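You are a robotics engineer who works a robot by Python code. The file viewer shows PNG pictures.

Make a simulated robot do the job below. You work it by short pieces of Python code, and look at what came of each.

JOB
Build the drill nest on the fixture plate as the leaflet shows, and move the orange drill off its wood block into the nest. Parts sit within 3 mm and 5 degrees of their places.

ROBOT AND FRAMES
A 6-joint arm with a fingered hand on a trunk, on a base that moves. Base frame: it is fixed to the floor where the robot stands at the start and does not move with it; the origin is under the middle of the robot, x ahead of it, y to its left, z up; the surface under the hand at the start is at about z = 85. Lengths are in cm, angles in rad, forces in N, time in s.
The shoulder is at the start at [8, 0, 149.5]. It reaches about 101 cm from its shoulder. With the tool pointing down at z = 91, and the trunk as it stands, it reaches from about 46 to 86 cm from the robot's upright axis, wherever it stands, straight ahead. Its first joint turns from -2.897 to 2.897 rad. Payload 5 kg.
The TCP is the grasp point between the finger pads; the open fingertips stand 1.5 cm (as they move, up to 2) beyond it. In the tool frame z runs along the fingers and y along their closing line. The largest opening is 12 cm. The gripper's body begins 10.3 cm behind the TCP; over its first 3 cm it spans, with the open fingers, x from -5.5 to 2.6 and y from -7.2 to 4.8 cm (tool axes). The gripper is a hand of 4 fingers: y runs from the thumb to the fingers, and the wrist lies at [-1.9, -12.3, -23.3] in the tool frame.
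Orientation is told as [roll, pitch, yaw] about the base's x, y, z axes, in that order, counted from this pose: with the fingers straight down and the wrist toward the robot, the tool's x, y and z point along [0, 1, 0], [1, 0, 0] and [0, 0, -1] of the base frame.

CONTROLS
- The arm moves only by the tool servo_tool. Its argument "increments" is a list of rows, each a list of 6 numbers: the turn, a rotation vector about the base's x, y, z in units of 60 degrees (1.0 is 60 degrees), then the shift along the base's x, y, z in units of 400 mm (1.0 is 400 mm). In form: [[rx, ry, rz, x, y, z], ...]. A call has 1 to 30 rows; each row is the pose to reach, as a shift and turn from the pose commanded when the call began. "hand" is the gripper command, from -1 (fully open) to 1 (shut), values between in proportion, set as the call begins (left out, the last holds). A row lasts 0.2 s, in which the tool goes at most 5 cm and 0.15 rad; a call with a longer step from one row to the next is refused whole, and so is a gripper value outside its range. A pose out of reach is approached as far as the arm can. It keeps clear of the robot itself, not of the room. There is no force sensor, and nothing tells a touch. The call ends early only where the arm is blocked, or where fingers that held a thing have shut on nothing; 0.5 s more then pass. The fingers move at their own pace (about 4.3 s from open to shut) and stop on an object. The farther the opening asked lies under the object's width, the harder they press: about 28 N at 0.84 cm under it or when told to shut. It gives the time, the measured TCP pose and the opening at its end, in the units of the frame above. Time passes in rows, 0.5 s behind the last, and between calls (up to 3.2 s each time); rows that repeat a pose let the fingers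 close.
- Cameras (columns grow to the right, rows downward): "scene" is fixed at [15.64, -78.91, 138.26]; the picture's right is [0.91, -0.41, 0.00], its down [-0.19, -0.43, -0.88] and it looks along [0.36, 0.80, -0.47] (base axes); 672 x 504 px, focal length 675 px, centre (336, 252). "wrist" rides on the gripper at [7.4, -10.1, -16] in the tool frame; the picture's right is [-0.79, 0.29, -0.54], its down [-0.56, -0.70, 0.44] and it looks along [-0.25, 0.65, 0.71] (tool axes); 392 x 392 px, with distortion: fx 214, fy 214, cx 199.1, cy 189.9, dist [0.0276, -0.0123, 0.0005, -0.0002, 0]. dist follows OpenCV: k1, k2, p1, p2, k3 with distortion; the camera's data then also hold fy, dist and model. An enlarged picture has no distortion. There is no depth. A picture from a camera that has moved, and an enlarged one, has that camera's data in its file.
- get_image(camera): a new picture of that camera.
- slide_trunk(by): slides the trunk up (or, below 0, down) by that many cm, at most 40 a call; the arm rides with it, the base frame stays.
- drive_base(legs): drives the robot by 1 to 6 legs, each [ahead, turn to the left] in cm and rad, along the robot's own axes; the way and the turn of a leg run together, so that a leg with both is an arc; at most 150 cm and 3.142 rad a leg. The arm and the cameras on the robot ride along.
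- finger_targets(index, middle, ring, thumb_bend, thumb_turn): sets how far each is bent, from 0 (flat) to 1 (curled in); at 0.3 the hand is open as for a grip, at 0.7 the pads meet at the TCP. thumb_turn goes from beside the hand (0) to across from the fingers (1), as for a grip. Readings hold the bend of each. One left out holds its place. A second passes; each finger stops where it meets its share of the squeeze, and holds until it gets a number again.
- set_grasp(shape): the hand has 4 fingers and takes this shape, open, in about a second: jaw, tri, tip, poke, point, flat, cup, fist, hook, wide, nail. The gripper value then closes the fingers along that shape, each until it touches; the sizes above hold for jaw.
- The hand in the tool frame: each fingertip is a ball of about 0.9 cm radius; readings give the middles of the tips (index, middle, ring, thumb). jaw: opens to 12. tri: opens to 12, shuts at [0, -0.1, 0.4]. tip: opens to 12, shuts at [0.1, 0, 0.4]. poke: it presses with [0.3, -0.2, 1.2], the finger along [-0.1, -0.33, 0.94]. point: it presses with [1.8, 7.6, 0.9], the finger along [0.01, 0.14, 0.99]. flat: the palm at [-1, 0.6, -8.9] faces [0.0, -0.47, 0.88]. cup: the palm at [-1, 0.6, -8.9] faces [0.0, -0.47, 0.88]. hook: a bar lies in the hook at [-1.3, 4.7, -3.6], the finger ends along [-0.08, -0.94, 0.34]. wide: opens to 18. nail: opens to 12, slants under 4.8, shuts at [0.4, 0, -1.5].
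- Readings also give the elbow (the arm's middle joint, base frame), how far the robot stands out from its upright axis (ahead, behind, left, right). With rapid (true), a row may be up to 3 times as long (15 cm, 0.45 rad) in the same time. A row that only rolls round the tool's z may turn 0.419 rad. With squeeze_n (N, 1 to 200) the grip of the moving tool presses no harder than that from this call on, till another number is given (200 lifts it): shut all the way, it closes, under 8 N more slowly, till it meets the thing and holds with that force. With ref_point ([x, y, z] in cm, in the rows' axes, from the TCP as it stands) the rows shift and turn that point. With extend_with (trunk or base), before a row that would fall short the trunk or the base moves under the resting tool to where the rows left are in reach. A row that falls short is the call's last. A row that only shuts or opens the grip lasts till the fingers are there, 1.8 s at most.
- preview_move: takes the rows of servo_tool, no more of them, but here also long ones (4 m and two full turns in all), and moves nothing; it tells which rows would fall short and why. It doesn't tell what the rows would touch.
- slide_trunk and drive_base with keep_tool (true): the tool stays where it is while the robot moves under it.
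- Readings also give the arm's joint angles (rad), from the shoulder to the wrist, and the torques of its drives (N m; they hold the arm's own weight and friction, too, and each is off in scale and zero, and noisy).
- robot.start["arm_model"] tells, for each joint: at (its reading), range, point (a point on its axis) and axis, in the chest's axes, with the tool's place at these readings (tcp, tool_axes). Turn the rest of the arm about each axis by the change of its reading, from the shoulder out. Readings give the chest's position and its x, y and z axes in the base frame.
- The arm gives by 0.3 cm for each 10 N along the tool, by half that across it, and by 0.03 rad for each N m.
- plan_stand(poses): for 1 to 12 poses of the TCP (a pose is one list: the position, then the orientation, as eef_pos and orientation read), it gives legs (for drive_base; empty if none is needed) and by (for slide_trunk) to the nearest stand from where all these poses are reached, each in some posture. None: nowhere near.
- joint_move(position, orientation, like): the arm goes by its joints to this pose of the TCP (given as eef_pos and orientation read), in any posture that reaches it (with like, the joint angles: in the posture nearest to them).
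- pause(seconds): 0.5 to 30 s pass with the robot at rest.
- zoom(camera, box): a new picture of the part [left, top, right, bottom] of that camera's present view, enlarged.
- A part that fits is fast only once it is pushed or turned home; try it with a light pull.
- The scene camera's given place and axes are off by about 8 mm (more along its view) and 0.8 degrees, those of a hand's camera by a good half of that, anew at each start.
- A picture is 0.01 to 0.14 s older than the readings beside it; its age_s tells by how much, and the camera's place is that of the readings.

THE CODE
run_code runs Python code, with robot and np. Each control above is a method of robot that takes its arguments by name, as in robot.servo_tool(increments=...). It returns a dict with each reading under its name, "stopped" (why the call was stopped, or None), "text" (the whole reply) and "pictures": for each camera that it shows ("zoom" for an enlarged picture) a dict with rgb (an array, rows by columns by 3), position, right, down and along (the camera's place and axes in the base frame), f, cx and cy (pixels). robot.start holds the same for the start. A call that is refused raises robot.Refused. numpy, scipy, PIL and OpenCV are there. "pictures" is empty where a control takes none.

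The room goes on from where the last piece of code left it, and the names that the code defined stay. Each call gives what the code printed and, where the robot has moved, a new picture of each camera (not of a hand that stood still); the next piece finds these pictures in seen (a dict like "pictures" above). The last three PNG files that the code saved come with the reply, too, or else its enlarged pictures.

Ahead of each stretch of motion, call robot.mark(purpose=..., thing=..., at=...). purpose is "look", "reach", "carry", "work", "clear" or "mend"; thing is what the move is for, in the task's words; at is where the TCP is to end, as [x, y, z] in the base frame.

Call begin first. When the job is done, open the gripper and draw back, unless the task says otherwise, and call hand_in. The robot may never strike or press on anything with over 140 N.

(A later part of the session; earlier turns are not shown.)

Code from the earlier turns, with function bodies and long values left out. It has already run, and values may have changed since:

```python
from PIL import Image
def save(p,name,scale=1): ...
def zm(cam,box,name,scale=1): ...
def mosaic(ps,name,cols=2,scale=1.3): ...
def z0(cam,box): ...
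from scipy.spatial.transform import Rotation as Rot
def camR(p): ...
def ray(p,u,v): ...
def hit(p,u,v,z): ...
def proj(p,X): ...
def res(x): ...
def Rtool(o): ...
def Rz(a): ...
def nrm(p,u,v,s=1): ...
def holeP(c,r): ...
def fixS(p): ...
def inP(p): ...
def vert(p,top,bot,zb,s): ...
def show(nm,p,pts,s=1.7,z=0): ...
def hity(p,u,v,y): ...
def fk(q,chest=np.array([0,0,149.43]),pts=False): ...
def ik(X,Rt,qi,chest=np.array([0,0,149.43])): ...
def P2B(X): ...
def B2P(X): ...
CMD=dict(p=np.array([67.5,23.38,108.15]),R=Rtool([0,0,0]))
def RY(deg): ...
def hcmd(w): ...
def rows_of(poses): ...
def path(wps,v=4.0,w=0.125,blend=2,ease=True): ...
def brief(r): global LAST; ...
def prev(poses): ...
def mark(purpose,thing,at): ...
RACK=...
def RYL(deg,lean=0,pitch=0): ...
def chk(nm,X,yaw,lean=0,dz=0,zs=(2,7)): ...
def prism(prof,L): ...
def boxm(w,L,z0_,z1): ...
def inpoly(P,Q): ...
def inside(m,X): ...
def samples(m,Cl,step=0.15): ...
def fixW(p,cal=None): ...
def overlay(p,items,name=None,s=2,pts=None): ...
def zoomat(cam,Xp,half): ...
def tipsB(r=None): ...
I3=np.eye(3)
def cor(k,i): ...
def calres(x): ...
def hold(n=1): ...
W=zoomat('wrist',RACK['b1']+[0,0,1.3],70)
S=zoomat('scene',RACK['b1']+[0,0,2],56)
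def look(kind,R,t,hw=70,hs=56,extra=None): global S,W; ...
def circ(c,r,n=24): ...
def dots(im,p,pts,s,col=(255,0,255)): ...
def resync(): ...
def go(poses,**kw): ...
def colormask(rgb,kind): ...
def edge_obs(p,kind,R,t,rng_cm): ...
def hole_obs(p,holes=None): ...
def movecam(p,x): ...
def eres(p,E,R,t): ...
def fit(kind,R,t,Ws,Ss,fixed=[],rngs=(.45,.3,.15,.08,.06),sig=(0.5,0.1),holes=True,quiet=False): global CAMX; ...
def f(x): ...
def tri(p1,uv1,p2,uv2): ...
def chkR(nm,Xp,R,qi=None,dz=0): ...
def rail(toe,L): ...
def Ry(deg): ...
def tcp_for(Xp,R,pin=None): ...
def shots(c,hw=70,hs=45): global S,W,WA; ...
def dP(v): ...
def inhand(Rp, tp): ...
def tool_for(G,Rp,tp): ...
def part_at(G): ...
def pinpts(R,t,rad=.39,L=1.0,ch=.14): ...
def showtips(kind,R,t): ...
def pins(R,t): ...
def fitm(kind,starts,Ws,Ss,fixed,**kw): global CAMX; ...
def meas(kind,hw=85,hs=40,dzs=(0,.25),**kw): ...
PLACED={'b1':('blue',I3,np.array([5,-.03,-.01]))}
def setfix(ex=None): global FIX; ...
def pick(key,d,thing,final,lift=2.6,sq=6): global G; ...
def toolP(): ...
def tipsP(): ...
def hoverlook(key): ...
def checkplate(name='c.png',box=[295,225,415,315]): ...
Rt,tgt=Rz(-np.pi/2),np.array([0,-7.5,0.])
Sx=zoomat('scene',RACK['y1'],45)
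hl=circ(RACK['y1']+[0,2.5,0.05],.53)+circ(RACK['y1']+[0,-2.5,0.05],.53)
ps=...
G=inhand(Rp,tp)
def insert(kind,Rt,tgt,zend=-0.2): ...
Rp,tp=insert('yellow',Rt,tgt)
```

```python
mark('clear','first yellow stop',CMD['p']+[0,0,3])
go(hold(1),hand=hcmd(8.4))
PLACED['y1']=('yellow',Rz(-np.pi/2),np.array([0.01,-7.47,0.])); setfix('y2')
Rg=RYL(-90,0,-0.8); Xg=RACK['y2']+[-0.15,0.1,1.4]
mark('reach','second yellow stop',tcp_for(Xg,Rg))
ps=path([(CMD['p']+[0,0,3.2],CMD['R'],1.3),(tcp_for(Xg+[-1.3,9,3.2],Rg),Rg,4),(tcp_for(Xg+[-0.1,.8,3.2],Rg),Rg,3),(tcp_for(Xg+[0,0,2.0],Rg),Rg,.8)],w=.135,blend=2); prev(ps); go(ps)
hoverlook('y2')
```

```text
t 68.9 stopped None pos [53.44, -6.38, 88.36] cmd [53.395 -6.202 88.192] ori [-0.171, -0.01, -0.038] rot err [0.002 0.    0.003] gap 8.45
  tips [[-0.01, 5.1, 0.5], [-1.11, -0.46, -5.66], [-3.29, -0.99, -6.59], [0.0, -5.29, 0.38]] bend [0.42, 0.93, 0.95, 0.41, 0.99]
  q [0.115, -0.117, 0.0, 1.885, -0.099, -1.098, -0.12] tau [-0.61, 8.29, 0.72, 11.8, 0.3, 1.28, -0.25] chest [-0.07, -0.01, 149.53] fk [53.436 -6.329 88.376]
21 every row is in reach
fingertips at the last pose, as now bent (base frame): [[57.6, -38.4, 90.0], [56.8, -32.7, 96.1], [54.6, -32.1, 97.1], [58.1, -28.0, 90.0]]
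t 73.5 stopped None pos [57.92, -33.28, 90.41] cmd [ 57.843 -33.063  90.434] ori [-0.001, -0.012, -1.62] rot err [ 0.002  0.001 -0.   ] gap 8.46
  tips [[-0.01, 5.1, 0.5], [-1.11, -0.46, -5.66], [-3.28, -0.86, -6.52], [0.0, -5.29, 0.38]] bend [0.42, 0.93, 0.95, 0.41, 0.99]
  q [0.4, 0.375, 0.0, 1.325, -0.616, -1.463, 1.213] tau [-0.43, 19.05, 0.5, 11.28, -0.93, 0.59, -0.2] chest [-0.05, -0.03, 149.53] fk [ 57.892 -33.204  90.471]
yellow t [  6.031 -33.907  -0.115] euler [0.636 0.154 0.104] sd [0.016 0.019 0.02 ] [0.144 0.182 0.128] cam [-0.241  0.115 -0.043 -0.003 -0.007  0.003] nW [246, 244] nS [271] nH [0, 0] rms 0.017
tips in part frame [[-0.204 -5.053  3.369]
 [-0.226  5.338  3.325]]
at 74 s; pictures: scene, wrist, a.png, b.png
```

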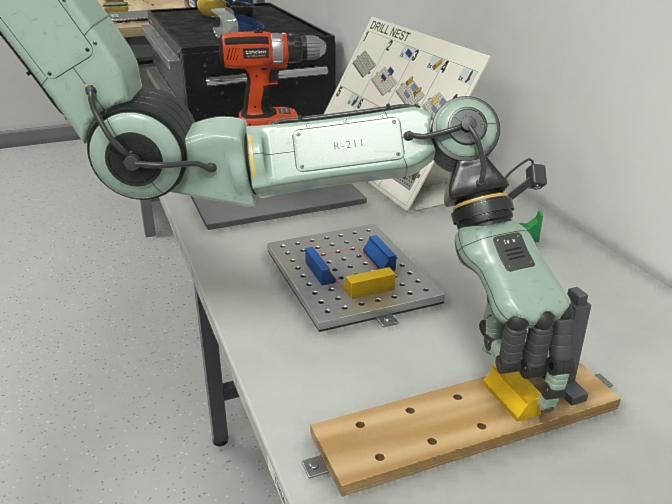

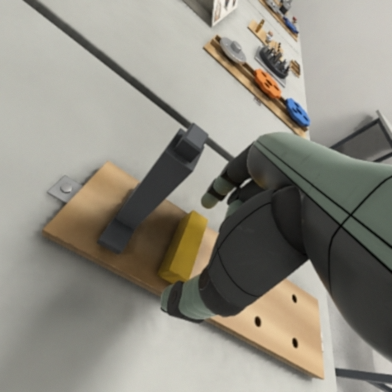

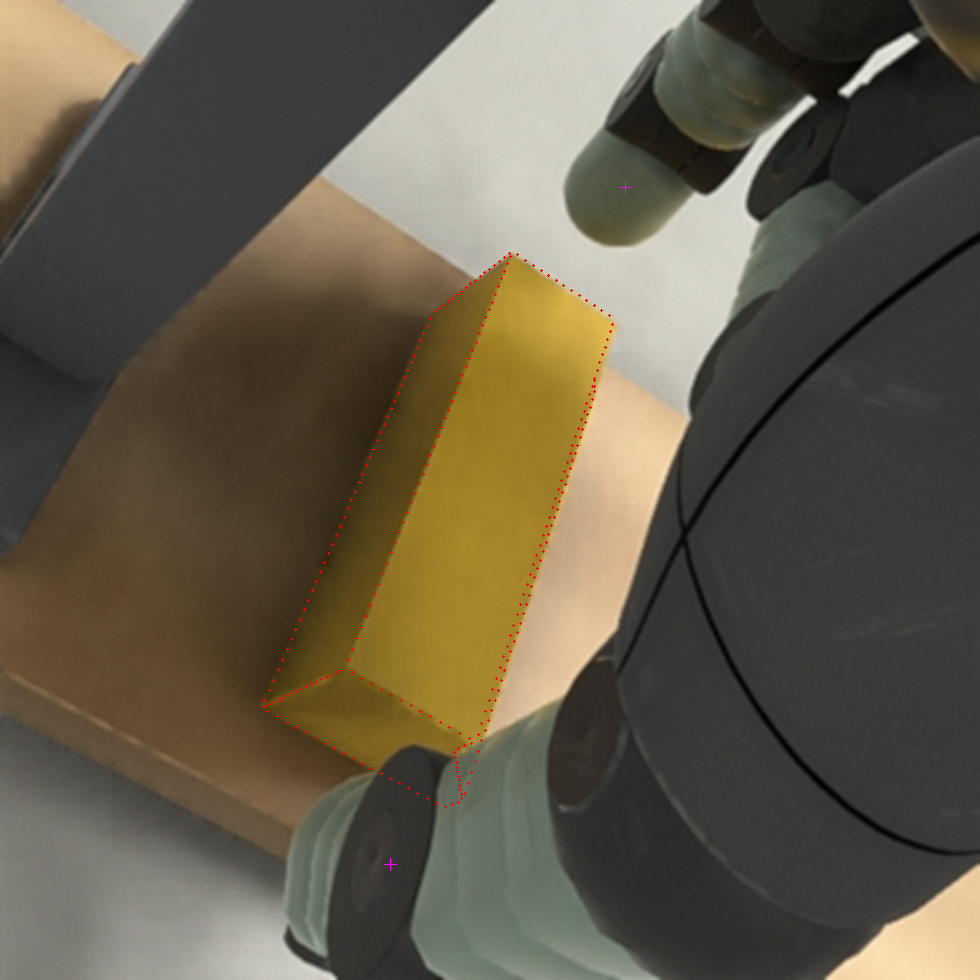

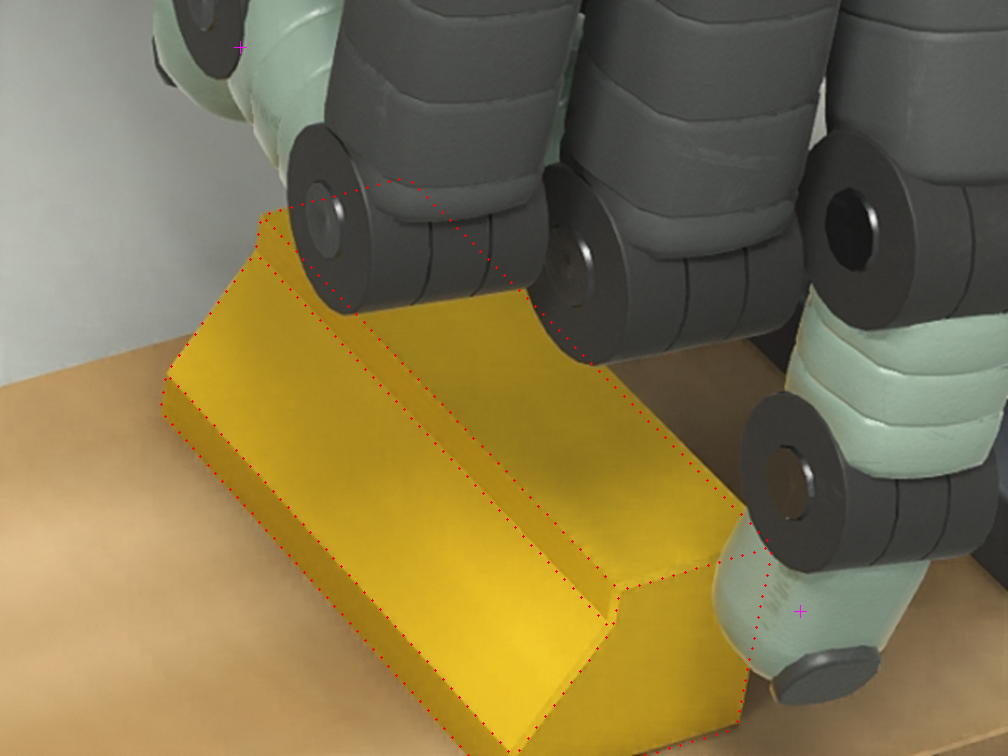

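```python
WP1=movecam(fixW(z0('wrist',[80,112,225,257])),CAMX); overlay(WP1,[('post',I3,RACK['post'])],'c.png',3)
Rt,tgt=Rz(np.pi/2),np.array([0,7.5,0.])
pick('y2',[0.02,-.25,-1.95],'second yellow stop',(Rt,tgt))
```

```text
t 74.6 stopped None pos [57.85, -33.31, 88.44] cmd [ 57.85  -33.314  88.484] ori [0.001, -0.015, -1.619] rot err [-0.001 -0.001  0.001] gap 8.46
  tips [[-0.01, 5.1, 0.5], [-1.11, -0.46, -5.66], [-3.28, -0.86, -6.52], [0.0, -5.29, 0.38]] bend [0.42, 0.93, 0.95, 0.41, 0.99]
  q [0.403, 0.379, 0.0, 1.264, -0.621, -1.414, 1.244] tau [-0.78, 20.21, 0.74, 11.02, -0.86, 0.55, -0.18] chest [-0.06, -0.02, 149.53] fk [ 57.949 -33.43   88.615]
t 75.9 stopped None pos [57.86, -33.31, 88.47] cmd [ 57.85  -33.314  88.484] ori [0.003, -0.015, -1.619] rot err [-0.001 -0.003  0.001] gap 6.22
  tips [[-0.02, 3.91, 0.52], [-1.14, -0.36, -6.11], [-3.36, -0.82, -7.11], [-0.06, -4.24, 0.32]] bend [0.49, 0.96, 0.98, 0.48, 1.0]
  q [0.403, 0.379, 0.0, 1.264, -0.621, -1.414, 1.244] tau [-0.42, 20.15, 0.64, 10.69, -0.89, 0.61, -0.2] chest [-0.07, -0.01, 149.53] fk [ 57.949 -33.43   88.615]
yellow t [  5.987 -33.83   -0.124] euler [1.305 0.088 0.454] sd [0.042 0.052 0.054] [0.196 0.279 0.16 ] cam [-0.335 -0.347 -0.419 -0.001 -0.     0.001] nW [165, 188] nS [216] nH [0, 0] rms 0.015
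tips in part frame [-0.361 -4.619  1.057 -0.351  3.533  1.143]
t 77.2 stopped None pos [58.04, -33.51, 91.08] cmd [ 57.85  -33.314  91.084] ori [0.003, -0.015, -1.619] rot err [-0.001 -0.003  0.001] gap 6.22
  tips [[-0.02, 3.91, 0.52], [-1.1, -0.29, -7.07], [-3.31, -0.58, -7.84], [-0.06, -4.24, 0.32]] bend [0.5, 1.0, 1.0, 0.48, 1.0]
  q [0.405, 0.379, 0.0, 1.337, -0.614, -1.471, 1.201] tau [-0.32, 20.31, 0.61, 10.83, -0.77, 0.5, -0.3] chest [-0.06, -0.02, 149.53] fk [ 57.968 -33.521  91.108]
  start [  5.987 -33.83    2.476] -> [  6.052 -34.015   2.548] 338
  start [  5.987 -33.83    2.276] -> [  6.06  -34.005   2.538] 338
yellow t [  6.051 -34.016   2.55 ] euler [-0.269 -0.173  0.551] sd [0.076 0.095 0.093] [0.206 0.301 0.18 ] cam [-0.294 -0.272 -0.42  -0.     0.006  0.003] nW [153, 169] nS [234] nH [0, 0] rms 0.015
pins [  6.079 -36.519   1.558   6.031 -31.52    1.543] tips in part [-0.363 -4.54   1.101 -0.35   3.612  1.22 ]
at 77 s; pictures: scene, wrist, c.png, a.png, b.png
```

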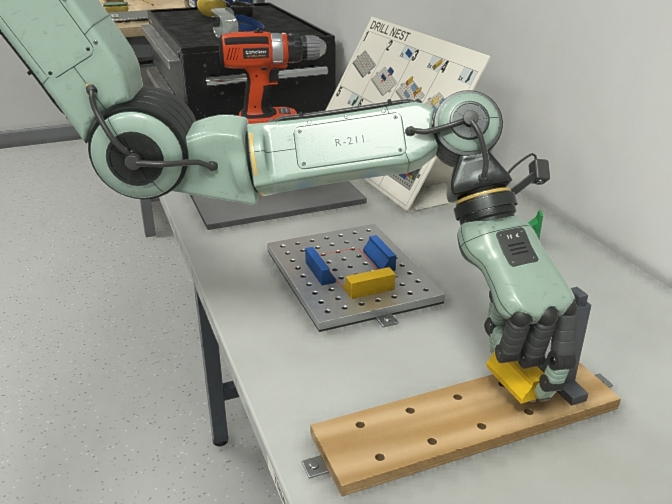

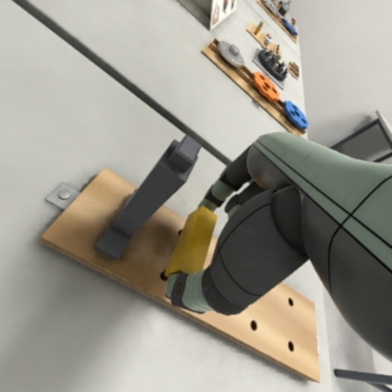

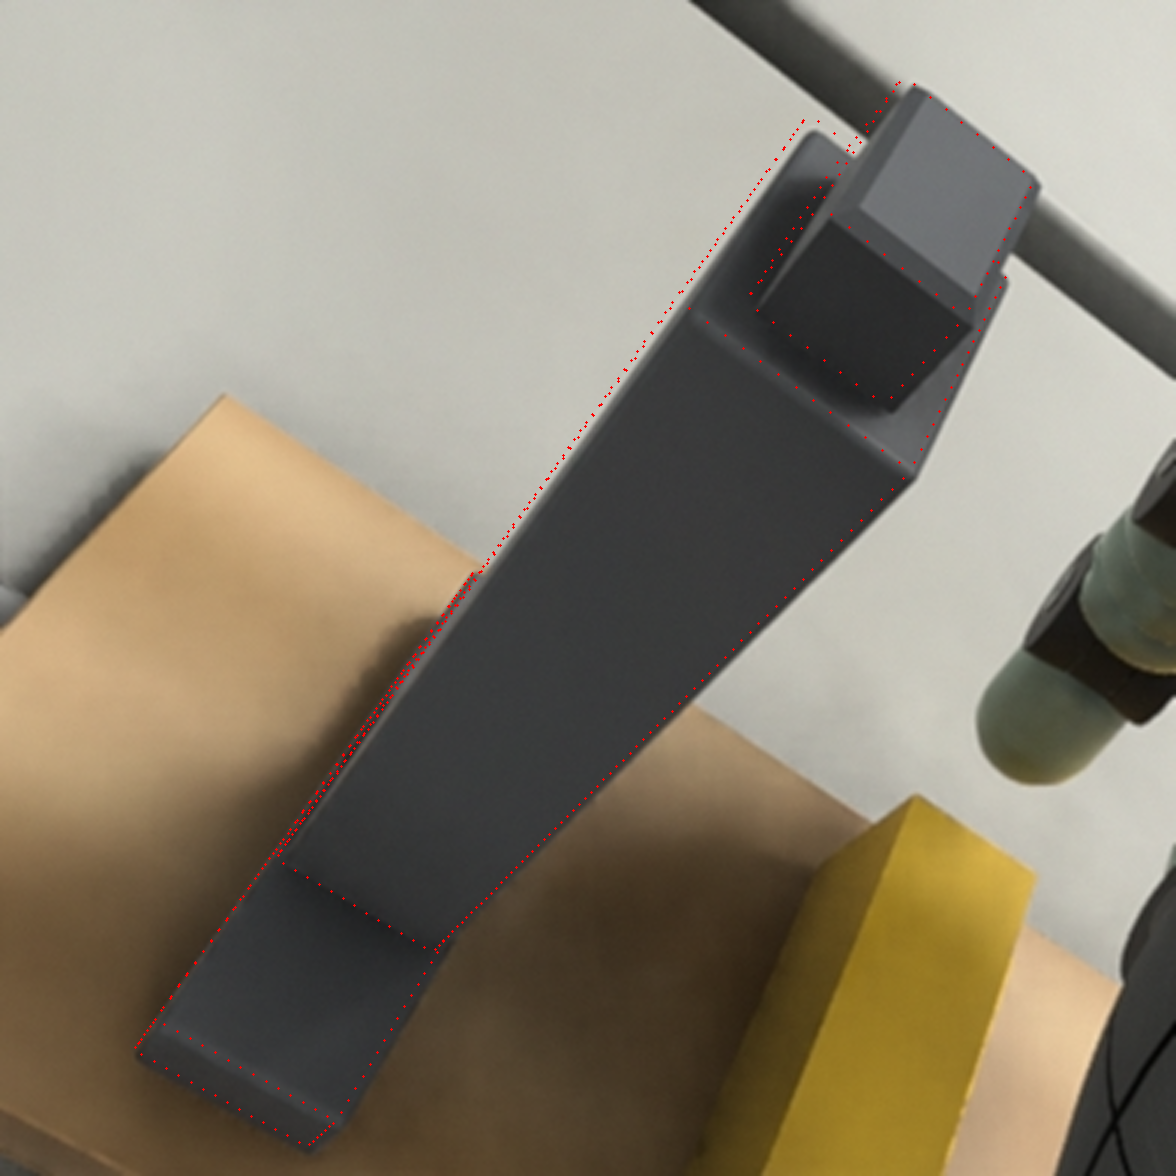

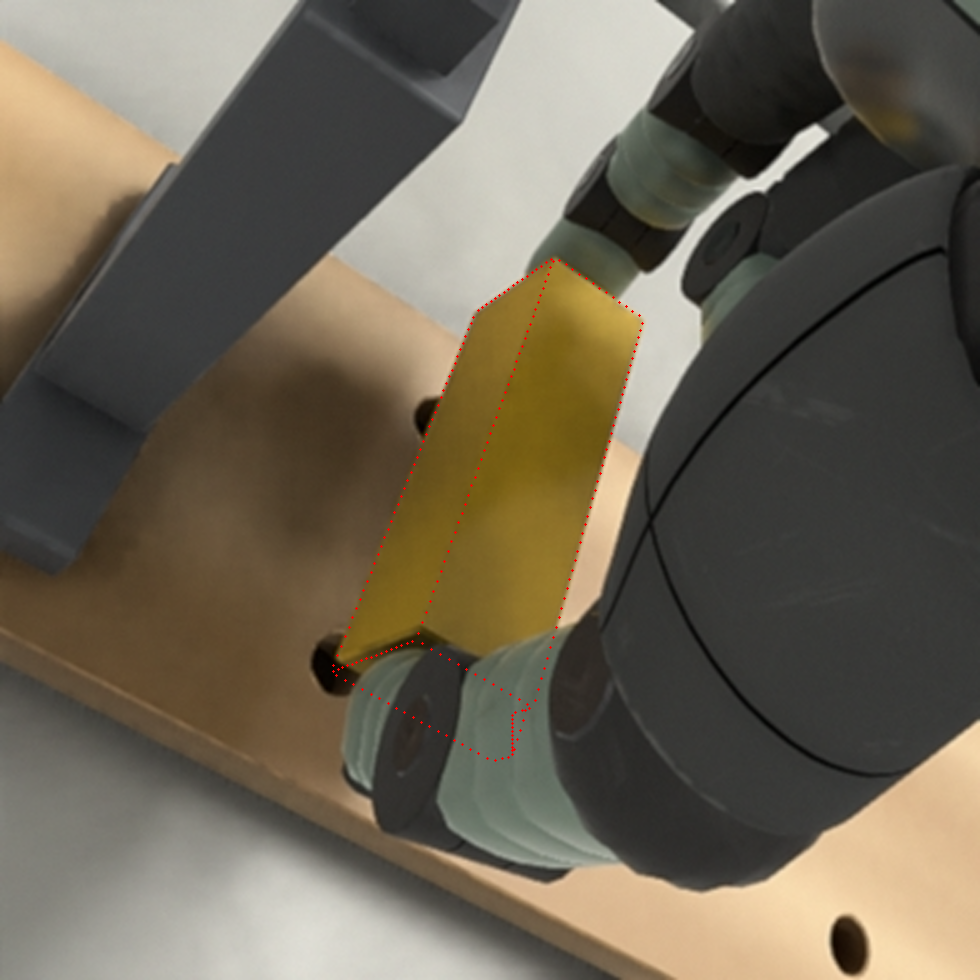

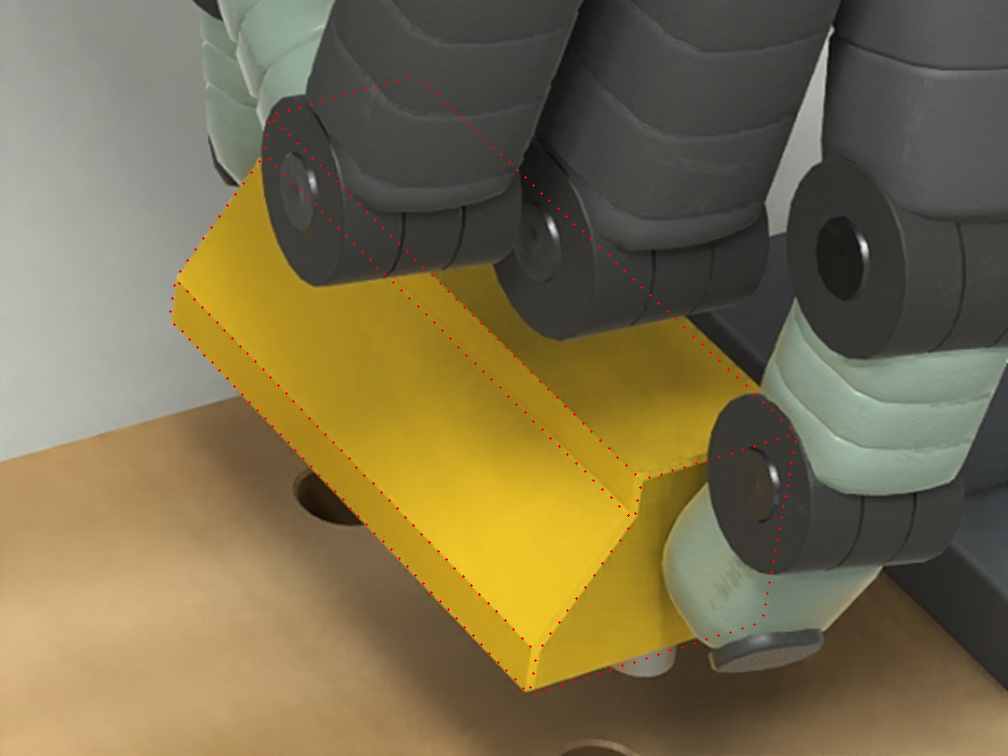

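```python
INRACK=[]; setfix()
ps=path([(*tool_for(G,Rz(np.radians(5)),np.array([4.8,-27,3.3])),2.4),(*tool_for(G,Rz(np.radians(45)),np.array([2.3,-14,4.5])),2.4),(*tool_for(G,Rz(np.radians(82)),np.array([0.3,-1,4.5])),2.4),(*tool_for(G,Rt,tgt+[0,-.3,3.6]),2.2),(*tool_for(G,Rt,tgt+[0,0,1.5]),.9)],w=.118,blend=2.5); prev(ps)
go(ps)
Rp,tp=meas('yellow',dzs=(0,.25,-.25))
```

```text
23 every row is in reach
fingertips at the last pose, as now bent (base frame): [[57.9, 7.9, 89.6], [53.6, 7.1, 97.1], [53.2, 4.9, 97.9], [49.7, 8.4, 89.7]]
t 82.1 stopped None pos [54.05, 8.25, 90.08] cmd [53.997  8.354 90.034] ori [-0.001, -0.014, -0.058] rot err [ 0.004 -0.003  0.   ] gap 6.26
  tips [[-0.02, 3.91, 0.52], [-1.1, -0.29, -7.07], [-3.28, -0.47, -7.8], [0.1, -4.43, 0.41]] bend [0.5, 1.0, 1.0, 0.48, 1.0]
  q [-0.209, -0.089, 0.0, 1.906, -0.178, -1.18, 0.281] tau [-0.17, 8.98, 0.67, 12.09, 0.1, 1.39, -0.17] chest [-0.05, 0.0, 149.53] fk [54.109  8.233 90.052]
  start [-0.   7.5  1.5] -> [-0.024  7.524  1.479] 373
  start [-0.    7.5   1.75] -> [-0.025  7.525  1.479] 378
  start [-0.    7.5   1.25] -> [-0.024  7.524  1.478] 369
yellow t [-0.024  7.524  1.478] euler [-1.194 -0.618 89.404] sd [0.008 0.009 0.008] [0.182 0.135 0.108] cam [ 0.082 -0.058  0.151  0.007  0.003 -0.002] nW [202, 192] nS [357] nH [8, 13] rms 0.018
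pins [ 2.487  7.519  0.505 -2.512  7.571  0.452] tips in part [-0.22  -4.258  1.458 -0.103  4.082  1.567]
at 82 s; pictures: scene, wrist, a.png, b.png
```

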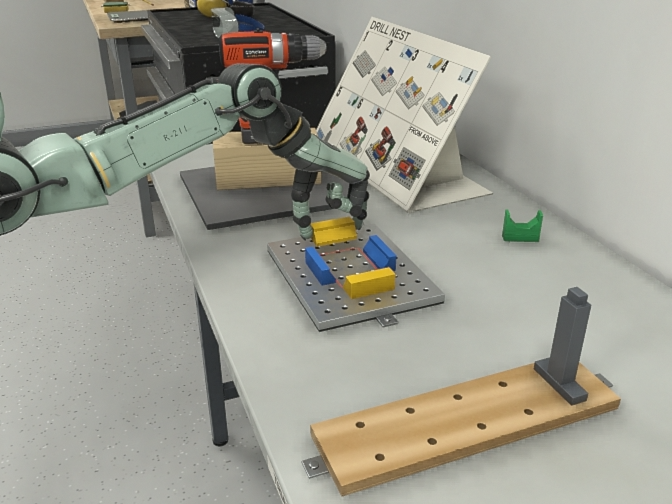

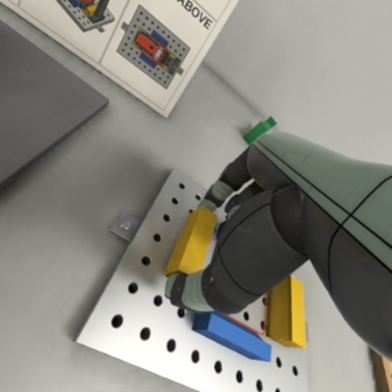

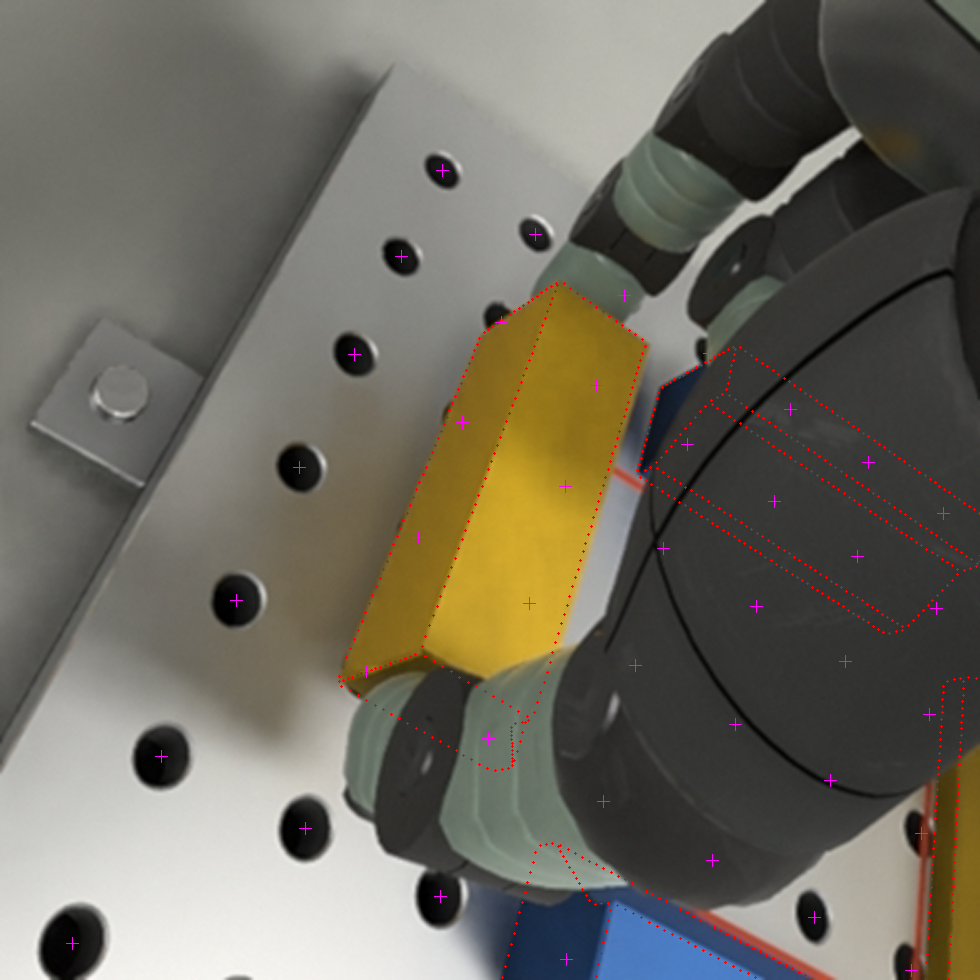

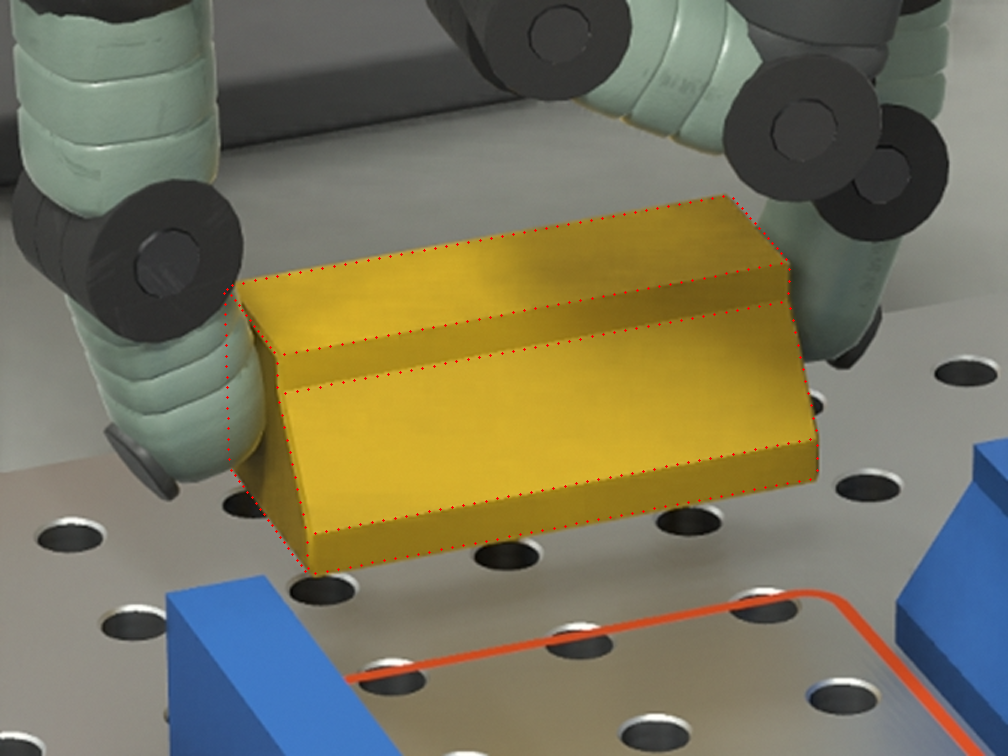

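```python
save(z0('wrist',[112,8,196,92]),'c.png',2.5)
G=inhand(Rp,tp)
Rp,tp=insert('yellow',Rt,tgt,-0.25)
```

```text
t 83.7 stopped None pos [53.97, 8.34, 88.53] cmd [54.043  8.368 88.308] ori [-0.022, 0.0, -0.052] rot err [ 0.004  0.    -0.004] gap 6.31
  tips [[-0.01, 3.94, 0.4], [-1.1, -0.29, -7.07], [-3.28, -0.47, -7.8], [0.09, -4.27, 0.37]] bend [0.49, 1.0, 1.0, 0.48, 1.0]
  q [-0.218, -0.084, 0.0, 1.861, -0.194, -1.162, 0.281] tau [-1.3, 6.65, 0.7, 10.22, 0.31, 0.59, -0.27] chest [-0.09, 0.01, 149.54] fk [53.96   8.238 88.455]
  start [0.  7.5 0. ] -> [-0.056  7.507  0.039] 421
  start [0.  7.5 0.3] -> [-0.056  7.507  0.04 ] 421
yellow t [-0.057  7.506  0.039] euler [-0.482  0.025 89.923] sd [0.009 0.011 0.008] [0.189 0.143 0.116] cam [ 0.236 -0.096  0.243  0.009  0.003 -0.   ] nW [204, 192] nS [290] nH [6, 10] rms 0.018
pins [ 2.443  7.511 -0.962 -2.557  7.518 -0.959] tips in part [-0.227 -4.252  1.518 -0.129  3.958  1.574]
at 84 s; pictures: scene, wrist, c.png, a.png, b.png
```

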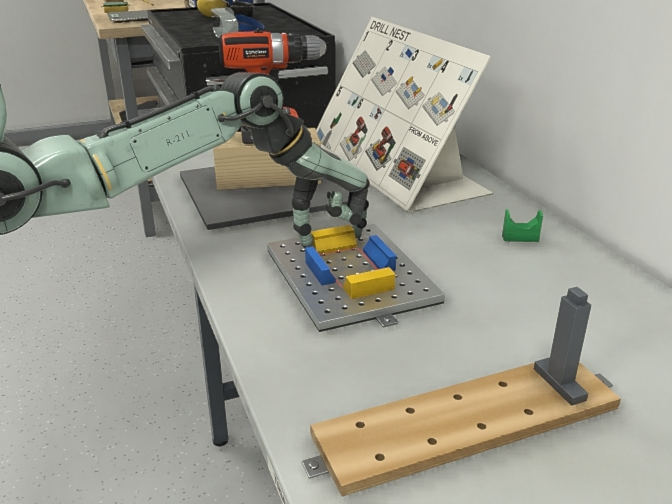

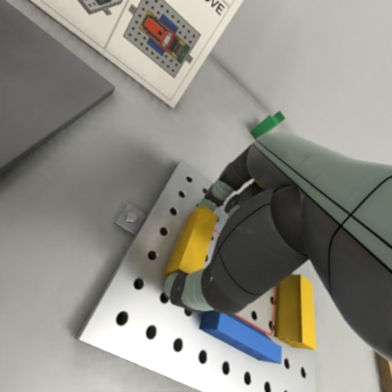

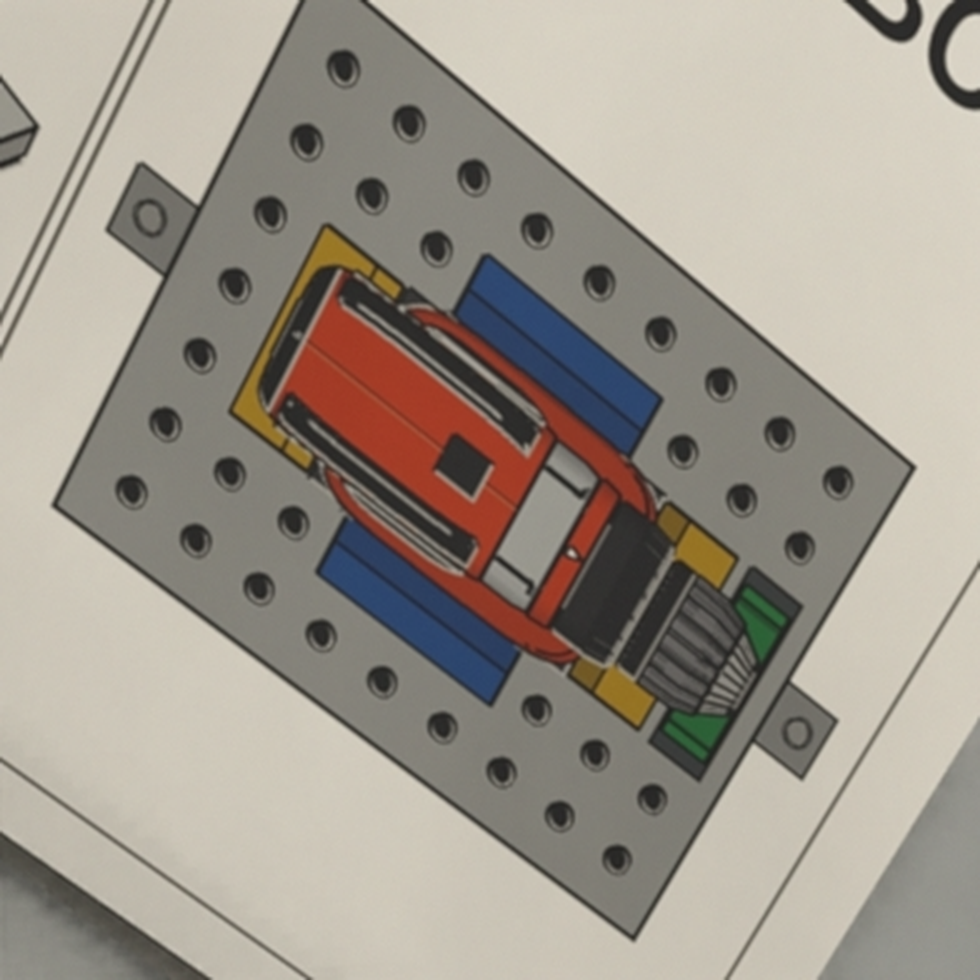

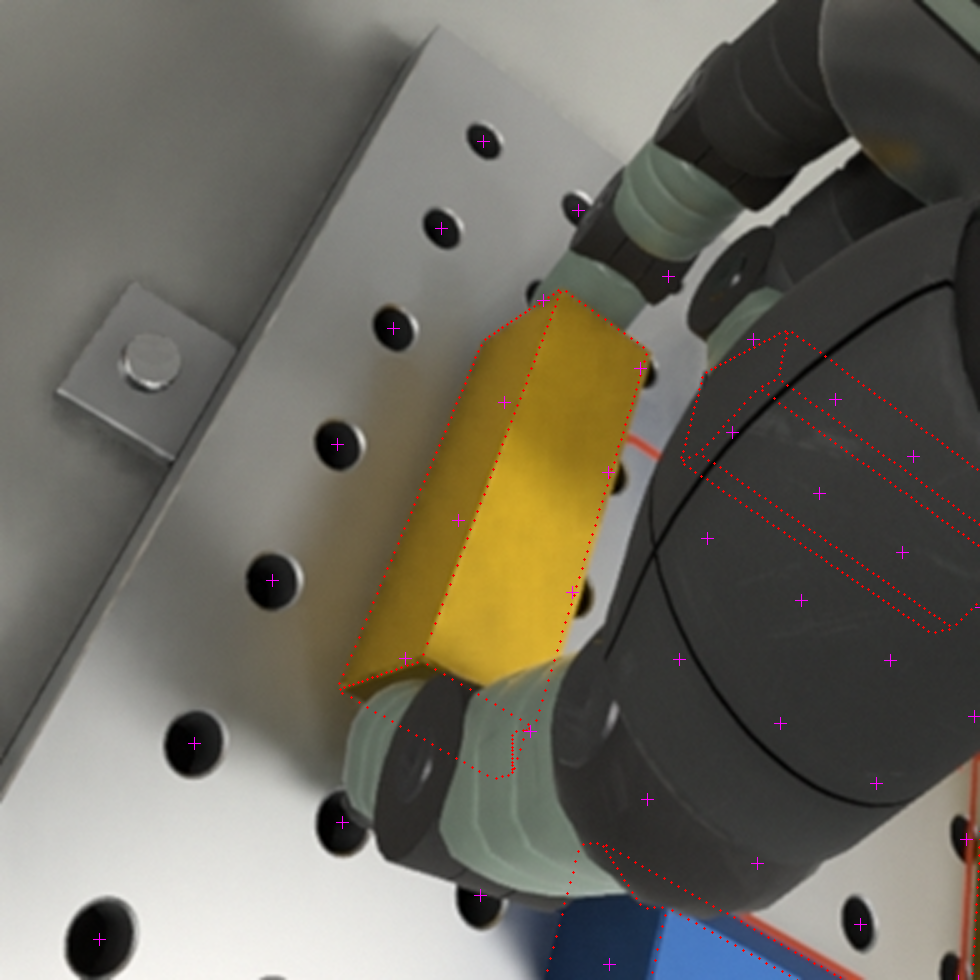

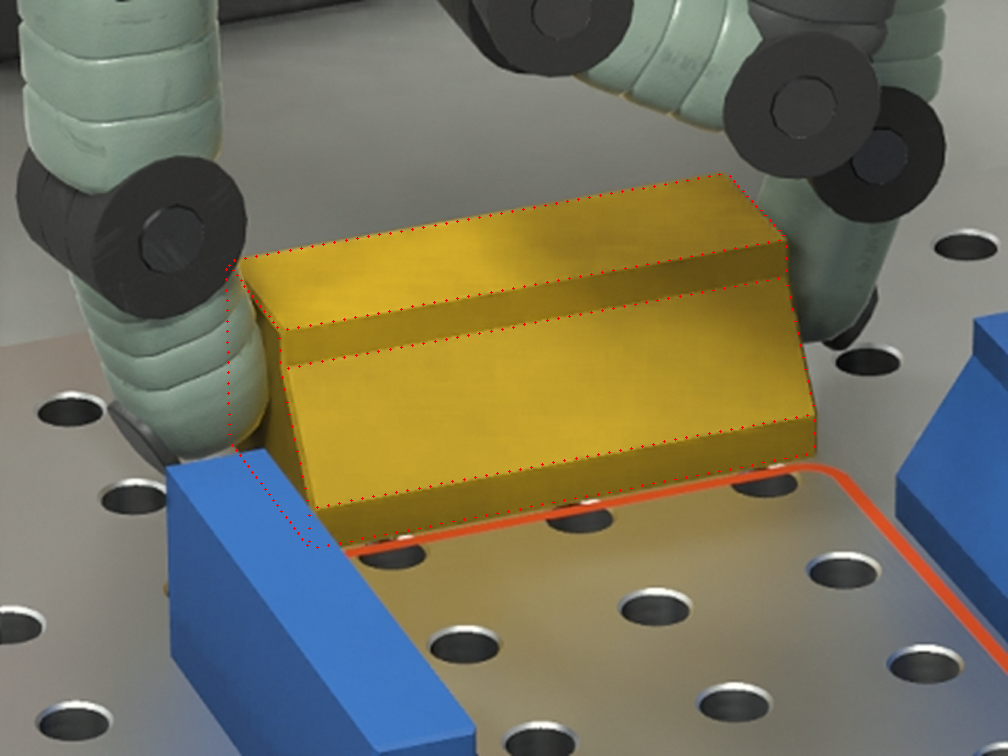

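```python
mark('clear','second yellow stop',CMD['p']+[0,0,3])
go(hold(1),hand=hcmd(8.2))
PLACED['y2']=('yellow',Rz(np.pi/2),np.array([-0.04,7.51,0.02])); setfix()
Rg=RYL(-90,0,-0.5); Xg=RACK['post']+[0,0.0,10.3]
mark('reach','post',tcp_for(Xg,Rg))
full=path([(CMD['p']+[0,0,3.2],CMD['R'],1.4),(tcp_for(Xg+[-3,12,5],Rg),RYL(-70),4.2),(tcp_for(Xg+[-0.1,.6,5],Rg),Rg,3.5),(tcp_for(Xg+[0,0,2.0],Rg),Rg,1)],w=.135,blend=2); prev(full)
go(full[:3]); go(full[3:],hand=hcmd(5))
def shots(c,hw=70,hs=45):
    global W,S,WA
    W=zoomat('wrist',c,hw); S=zoomat('scene',c,hs); WA=z0('wrist',[0,60,330,390])
shots(RACK['post']+[0,0,7.5],hw=80,hs=95)
Rp,tp=fit('post',I3,RACK['post'],[W],[S],[],sig=(.04,.005),rngs=(.35,.25,.15,.1,.06))
print('tips in part frame',(tipsP()[[0,3]]-tp)@Rp, B2P(tipsB())[[0,3]]-tp); showtips('post',Rp,tp); checkplate();
```

```text
t 85.4 stopped None pos [53.96, 8.2, 88.38] cmd [54.043  8.368 88.308] ori [-0.023, 0.003, -0.05] rot err [ 0.003  0.003 -0.002] gap 8.15
  tips [[0.01, 4.98, 0.42], [-1.07, -0.39, -5.64], [-3.26, -0.9, -6.58], [-0.05, -5.12, 0.35]] bend [0.42, 0.93, 0.95, 0.42, 0.99]
  q [-0.218, -0.084, 0.0, 1.859, -0.194, -1.161, 0.283] tau [-0.62, 9.5, 0.47, 11.97, 0.1, 1.23, -0.24] chest [-0.07, -0.01, 149.53] fk [53.946  8.244 88.367]
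20 every row is in reach
fingertips at the last pose, as now bent (base frame): [[63.8, -38.7, 99.0], [63.0, -33.2, 105.0], [60.8, -32.5, 106.0], [64.3, -28.6, 98.9]]
t 86.5 stopped None pos [54.2, 7.64, 90.92] cmd [54.152  7.938 91.032] ori [-0.024, 0.001, -0.07] rot err [ 0.001  0.001 -0.004] gap 8.15
  tips [[0.01, 4.98, 0.42], [-1.07, -0.39, -5.64], [-3.33, -0.81, -6.54], [-0.05, -5.12, 0.35]] bend [0.42, 0.93, 0.95, 0.42, 0.99]
  q [-0.206, -0.073, 0.0, 1.923, -0.192, -1.236, 0.271] tau [-0.45, 10.02, 0.43, 11.4, 0.1, 1.19, -0.25] chest [-0.05, -0.01, 149.53] fk [54.153  7.632 90.911]
t 90.3 stopped None pos [64.07, -33.68, 99.28] cmd [ 63.99  -33.476  99.334] ori [0.002, -0.011, -1.621] rot err [-0.002 -0.002 -0.001] gap 5.09
  tips [[-0.03, 3.45, 0.56], [-1.08, -0.47, -5.42], [-3.33, -0.81, -6.54], [0.01, -3.46, 0.33]] bend [0.53, 0.93, 0.95, 0.53, 1.0]
  q [0.367, 0.56, 0.0, 1.288, -0.616, -1.602, 1.157] tau [-0.52, 22.63, 0.73, 11.2, -0.78, 0.49, -0.26] chest [-0.06, -0.02, 149.53] fk [ 64.158 -33.639  99.495]
post t [ 12.092 -33.935  -0.04 ] euler [ 0.359 -0.311  0.204] sd [0.021 0.023 0.022] [0.101 0.073 0.156] cam [ 0.147  0.385  0.147 -0.001  0.006  0.007] nW [533] nS [581] nH [0] rms 0.022
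tips in part frame [[ 0.225 -3.412 12.53 ]
 [ 0.245  3.499 12.736]] [[ 0.024 -3.637 12.134]
 [ 0.074  3.275 12.288]]
at 90 s; pictures: scene, wrist, a.png, b.png, c.png
```

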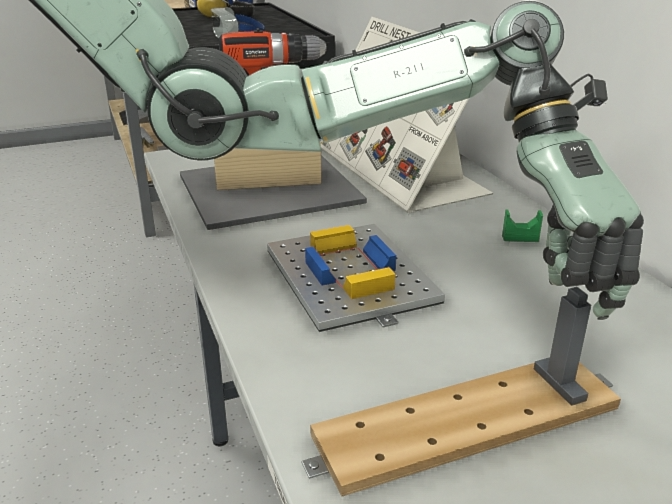

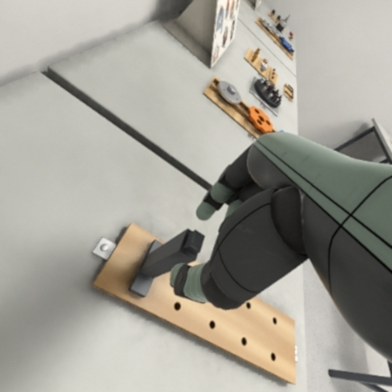

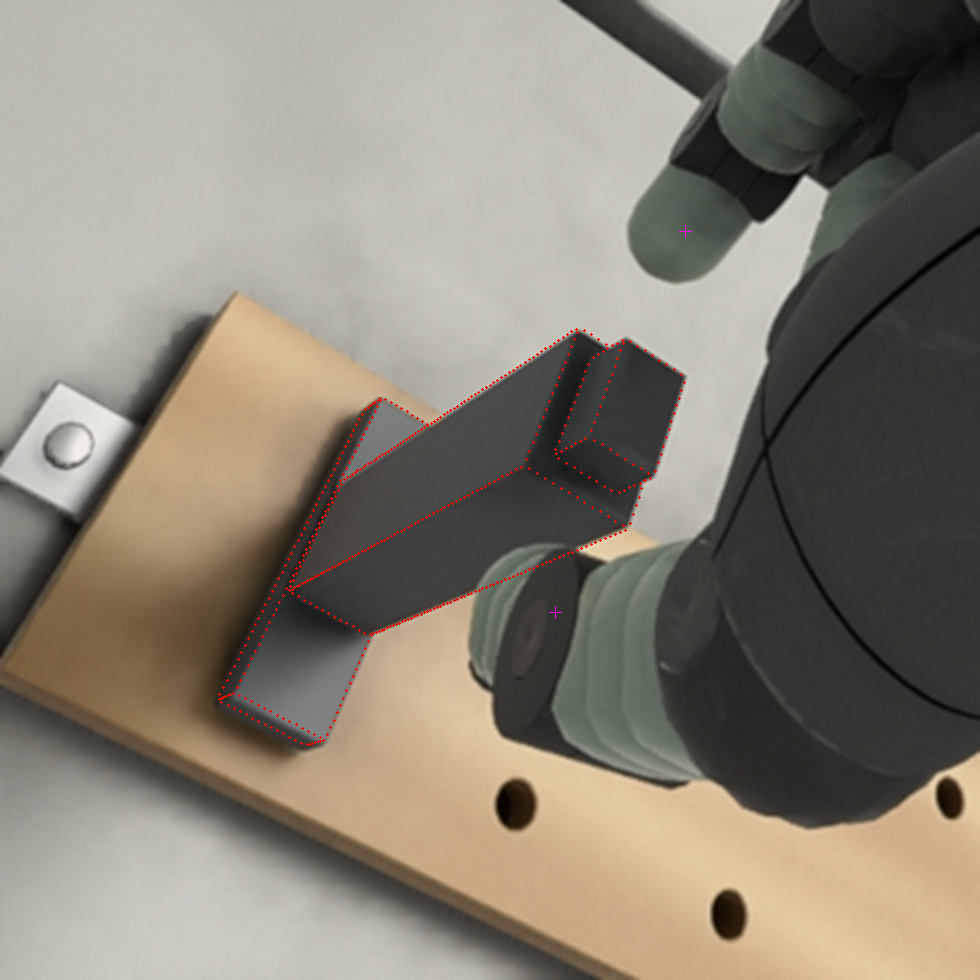

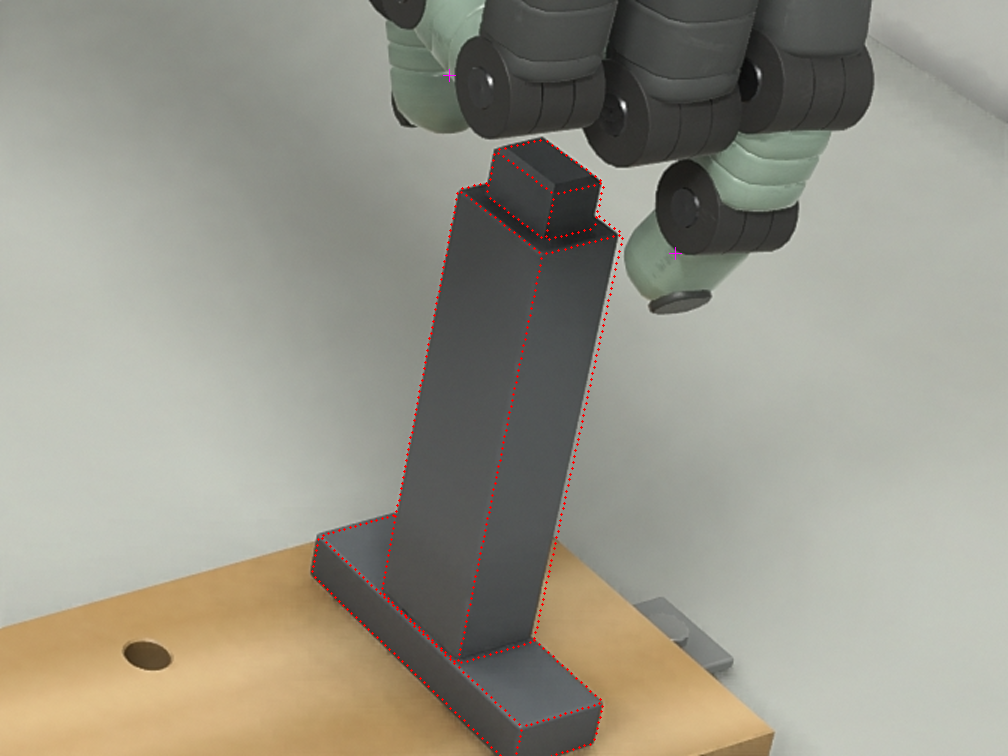

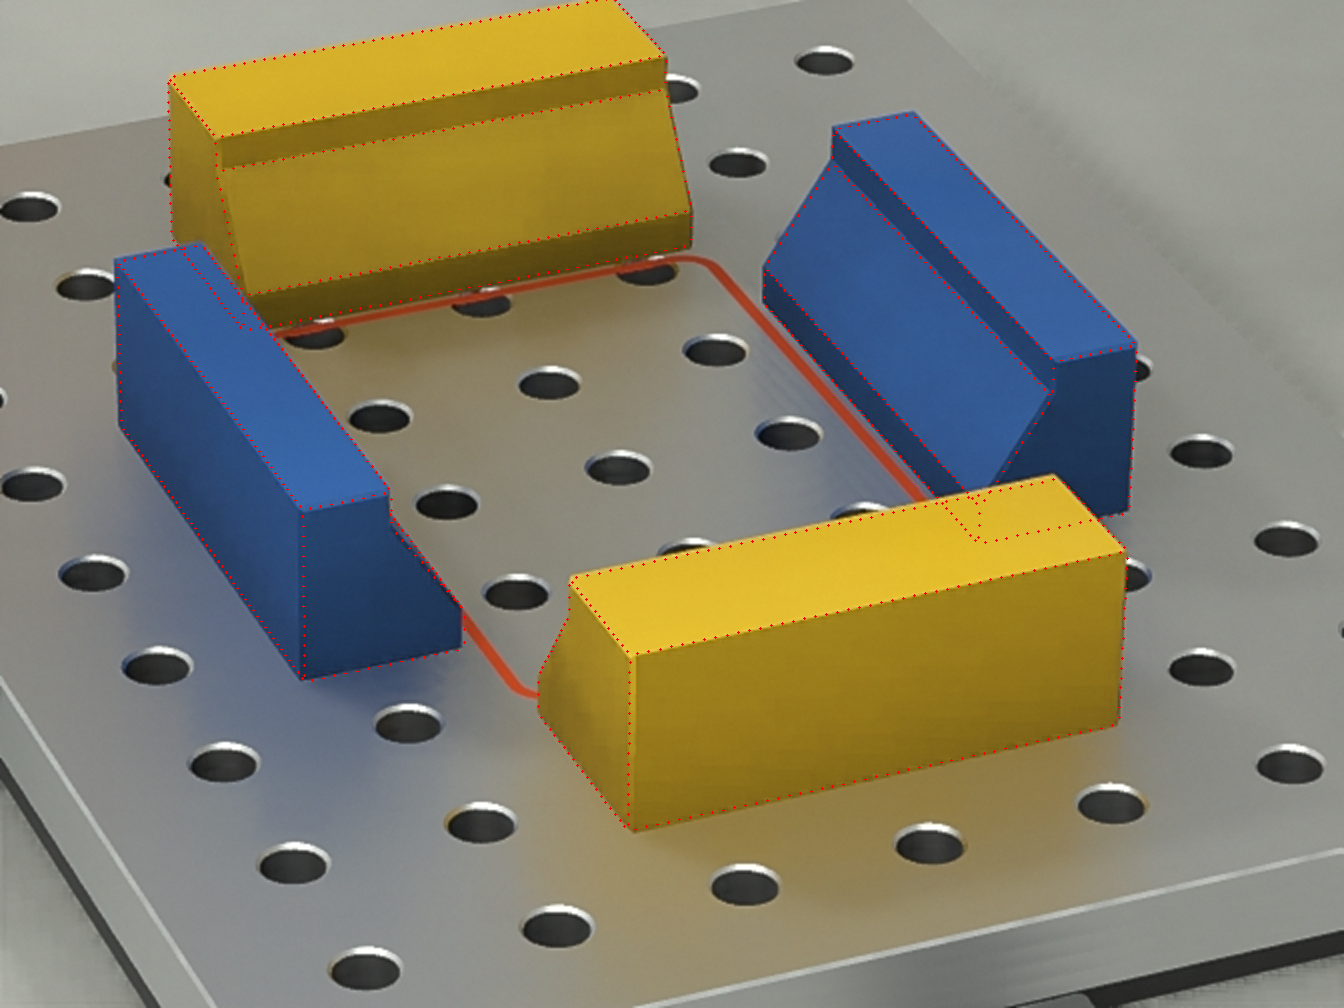

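```python
go(path([(CMD['p']+dP([-.14,0,-1.9]),RYL(-90,0,-1.2))],v=0.8,blend=1.5))
go(hold(1),hand=hcmd(1.3),squeeze_n=7)
shots(RACK['post']+[0,0,7.5],hw=80,hs=95)
Rp,tp=fit('post',I3,RACK['post'],[W],[S],[],sig=(.06,.02),rngs=(.35,.25,.15,.1,.06))
print('tips in part frame',(tipsP()[[0,3]]-tp)@Rp, B2P(tipsB())[[0,3]]-tp); showtips('post',Rp,tp)
```

```text
t 91.3 stopped None pos [63.92, -33.59, 97.41] cmd [ 63.85  -33.469  97.434] ori [0.0, -0.018, -1.619] rot err [ 0.003 -0.     0.001] gap 5.09
  tips [[-0.03, 3.45, 0.56], [-1.08, -0.47, -5.42], [-3.33, -0.81, -6.54], [0.01, -3.46, 0.33]] bend [0.53, 0.93, 0.95, 0.53, 1.0]
  q [0.365, 0.548, 0.0, 1.246, -0.625, -1.559, 1.187] tau [-0.73, 22.36, 0.59, 10.93, -0.78, 0.64, -0.18] chest [-0.07, -0.02, 149.53] fk [ 63.964 -33.664  97.464]
t 92.6 stopped None pos [63.91, -33.57, 97.38] cmd [ 63.85  -33.469  97.434] ori [0.0, -0.018, -1.619] rot err [ 0.003 -0.     0.001] gap 2.62
  tips [[0.2, 1.99, 0.45], [-1.06, -0.5, -6.11], [-3.37, -0.85, -7.08], [0.11, -2.07, 0.3]] bend [0.62, 0.96, 0.98, 0.61, 1.0]
  q [0.365, 0.546, 0.0, 1.248, -0.625, -1.559, 1.187] tau [-0.67, 23.87, 0.6, 11.38, -0.93, 0.5, -0.29] chest [-0.05, -0.02, 149.53] fk [ 63.903 -33.641  97.415]
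post t [ 12.108 -33.992  -0.078] euler [ 0.344 -0.225  0.371] sd [0.03  0.031 0.033] [0.131 0.113 0.173] cam [0.134 0.255 0.113 0.002 0.002 0.006] nW [501] nS [469] nH [0] rms 0.023
tips in part frame [[ 0.165 -2.028 10.482]
 [ 0.076  2.034 10.578]] [[ 0.078 -2.02  10.38 ]
 [-0.014  2.042 10.457]]
at 93 s; pictures: scene, wrist, a.png, b.png
```

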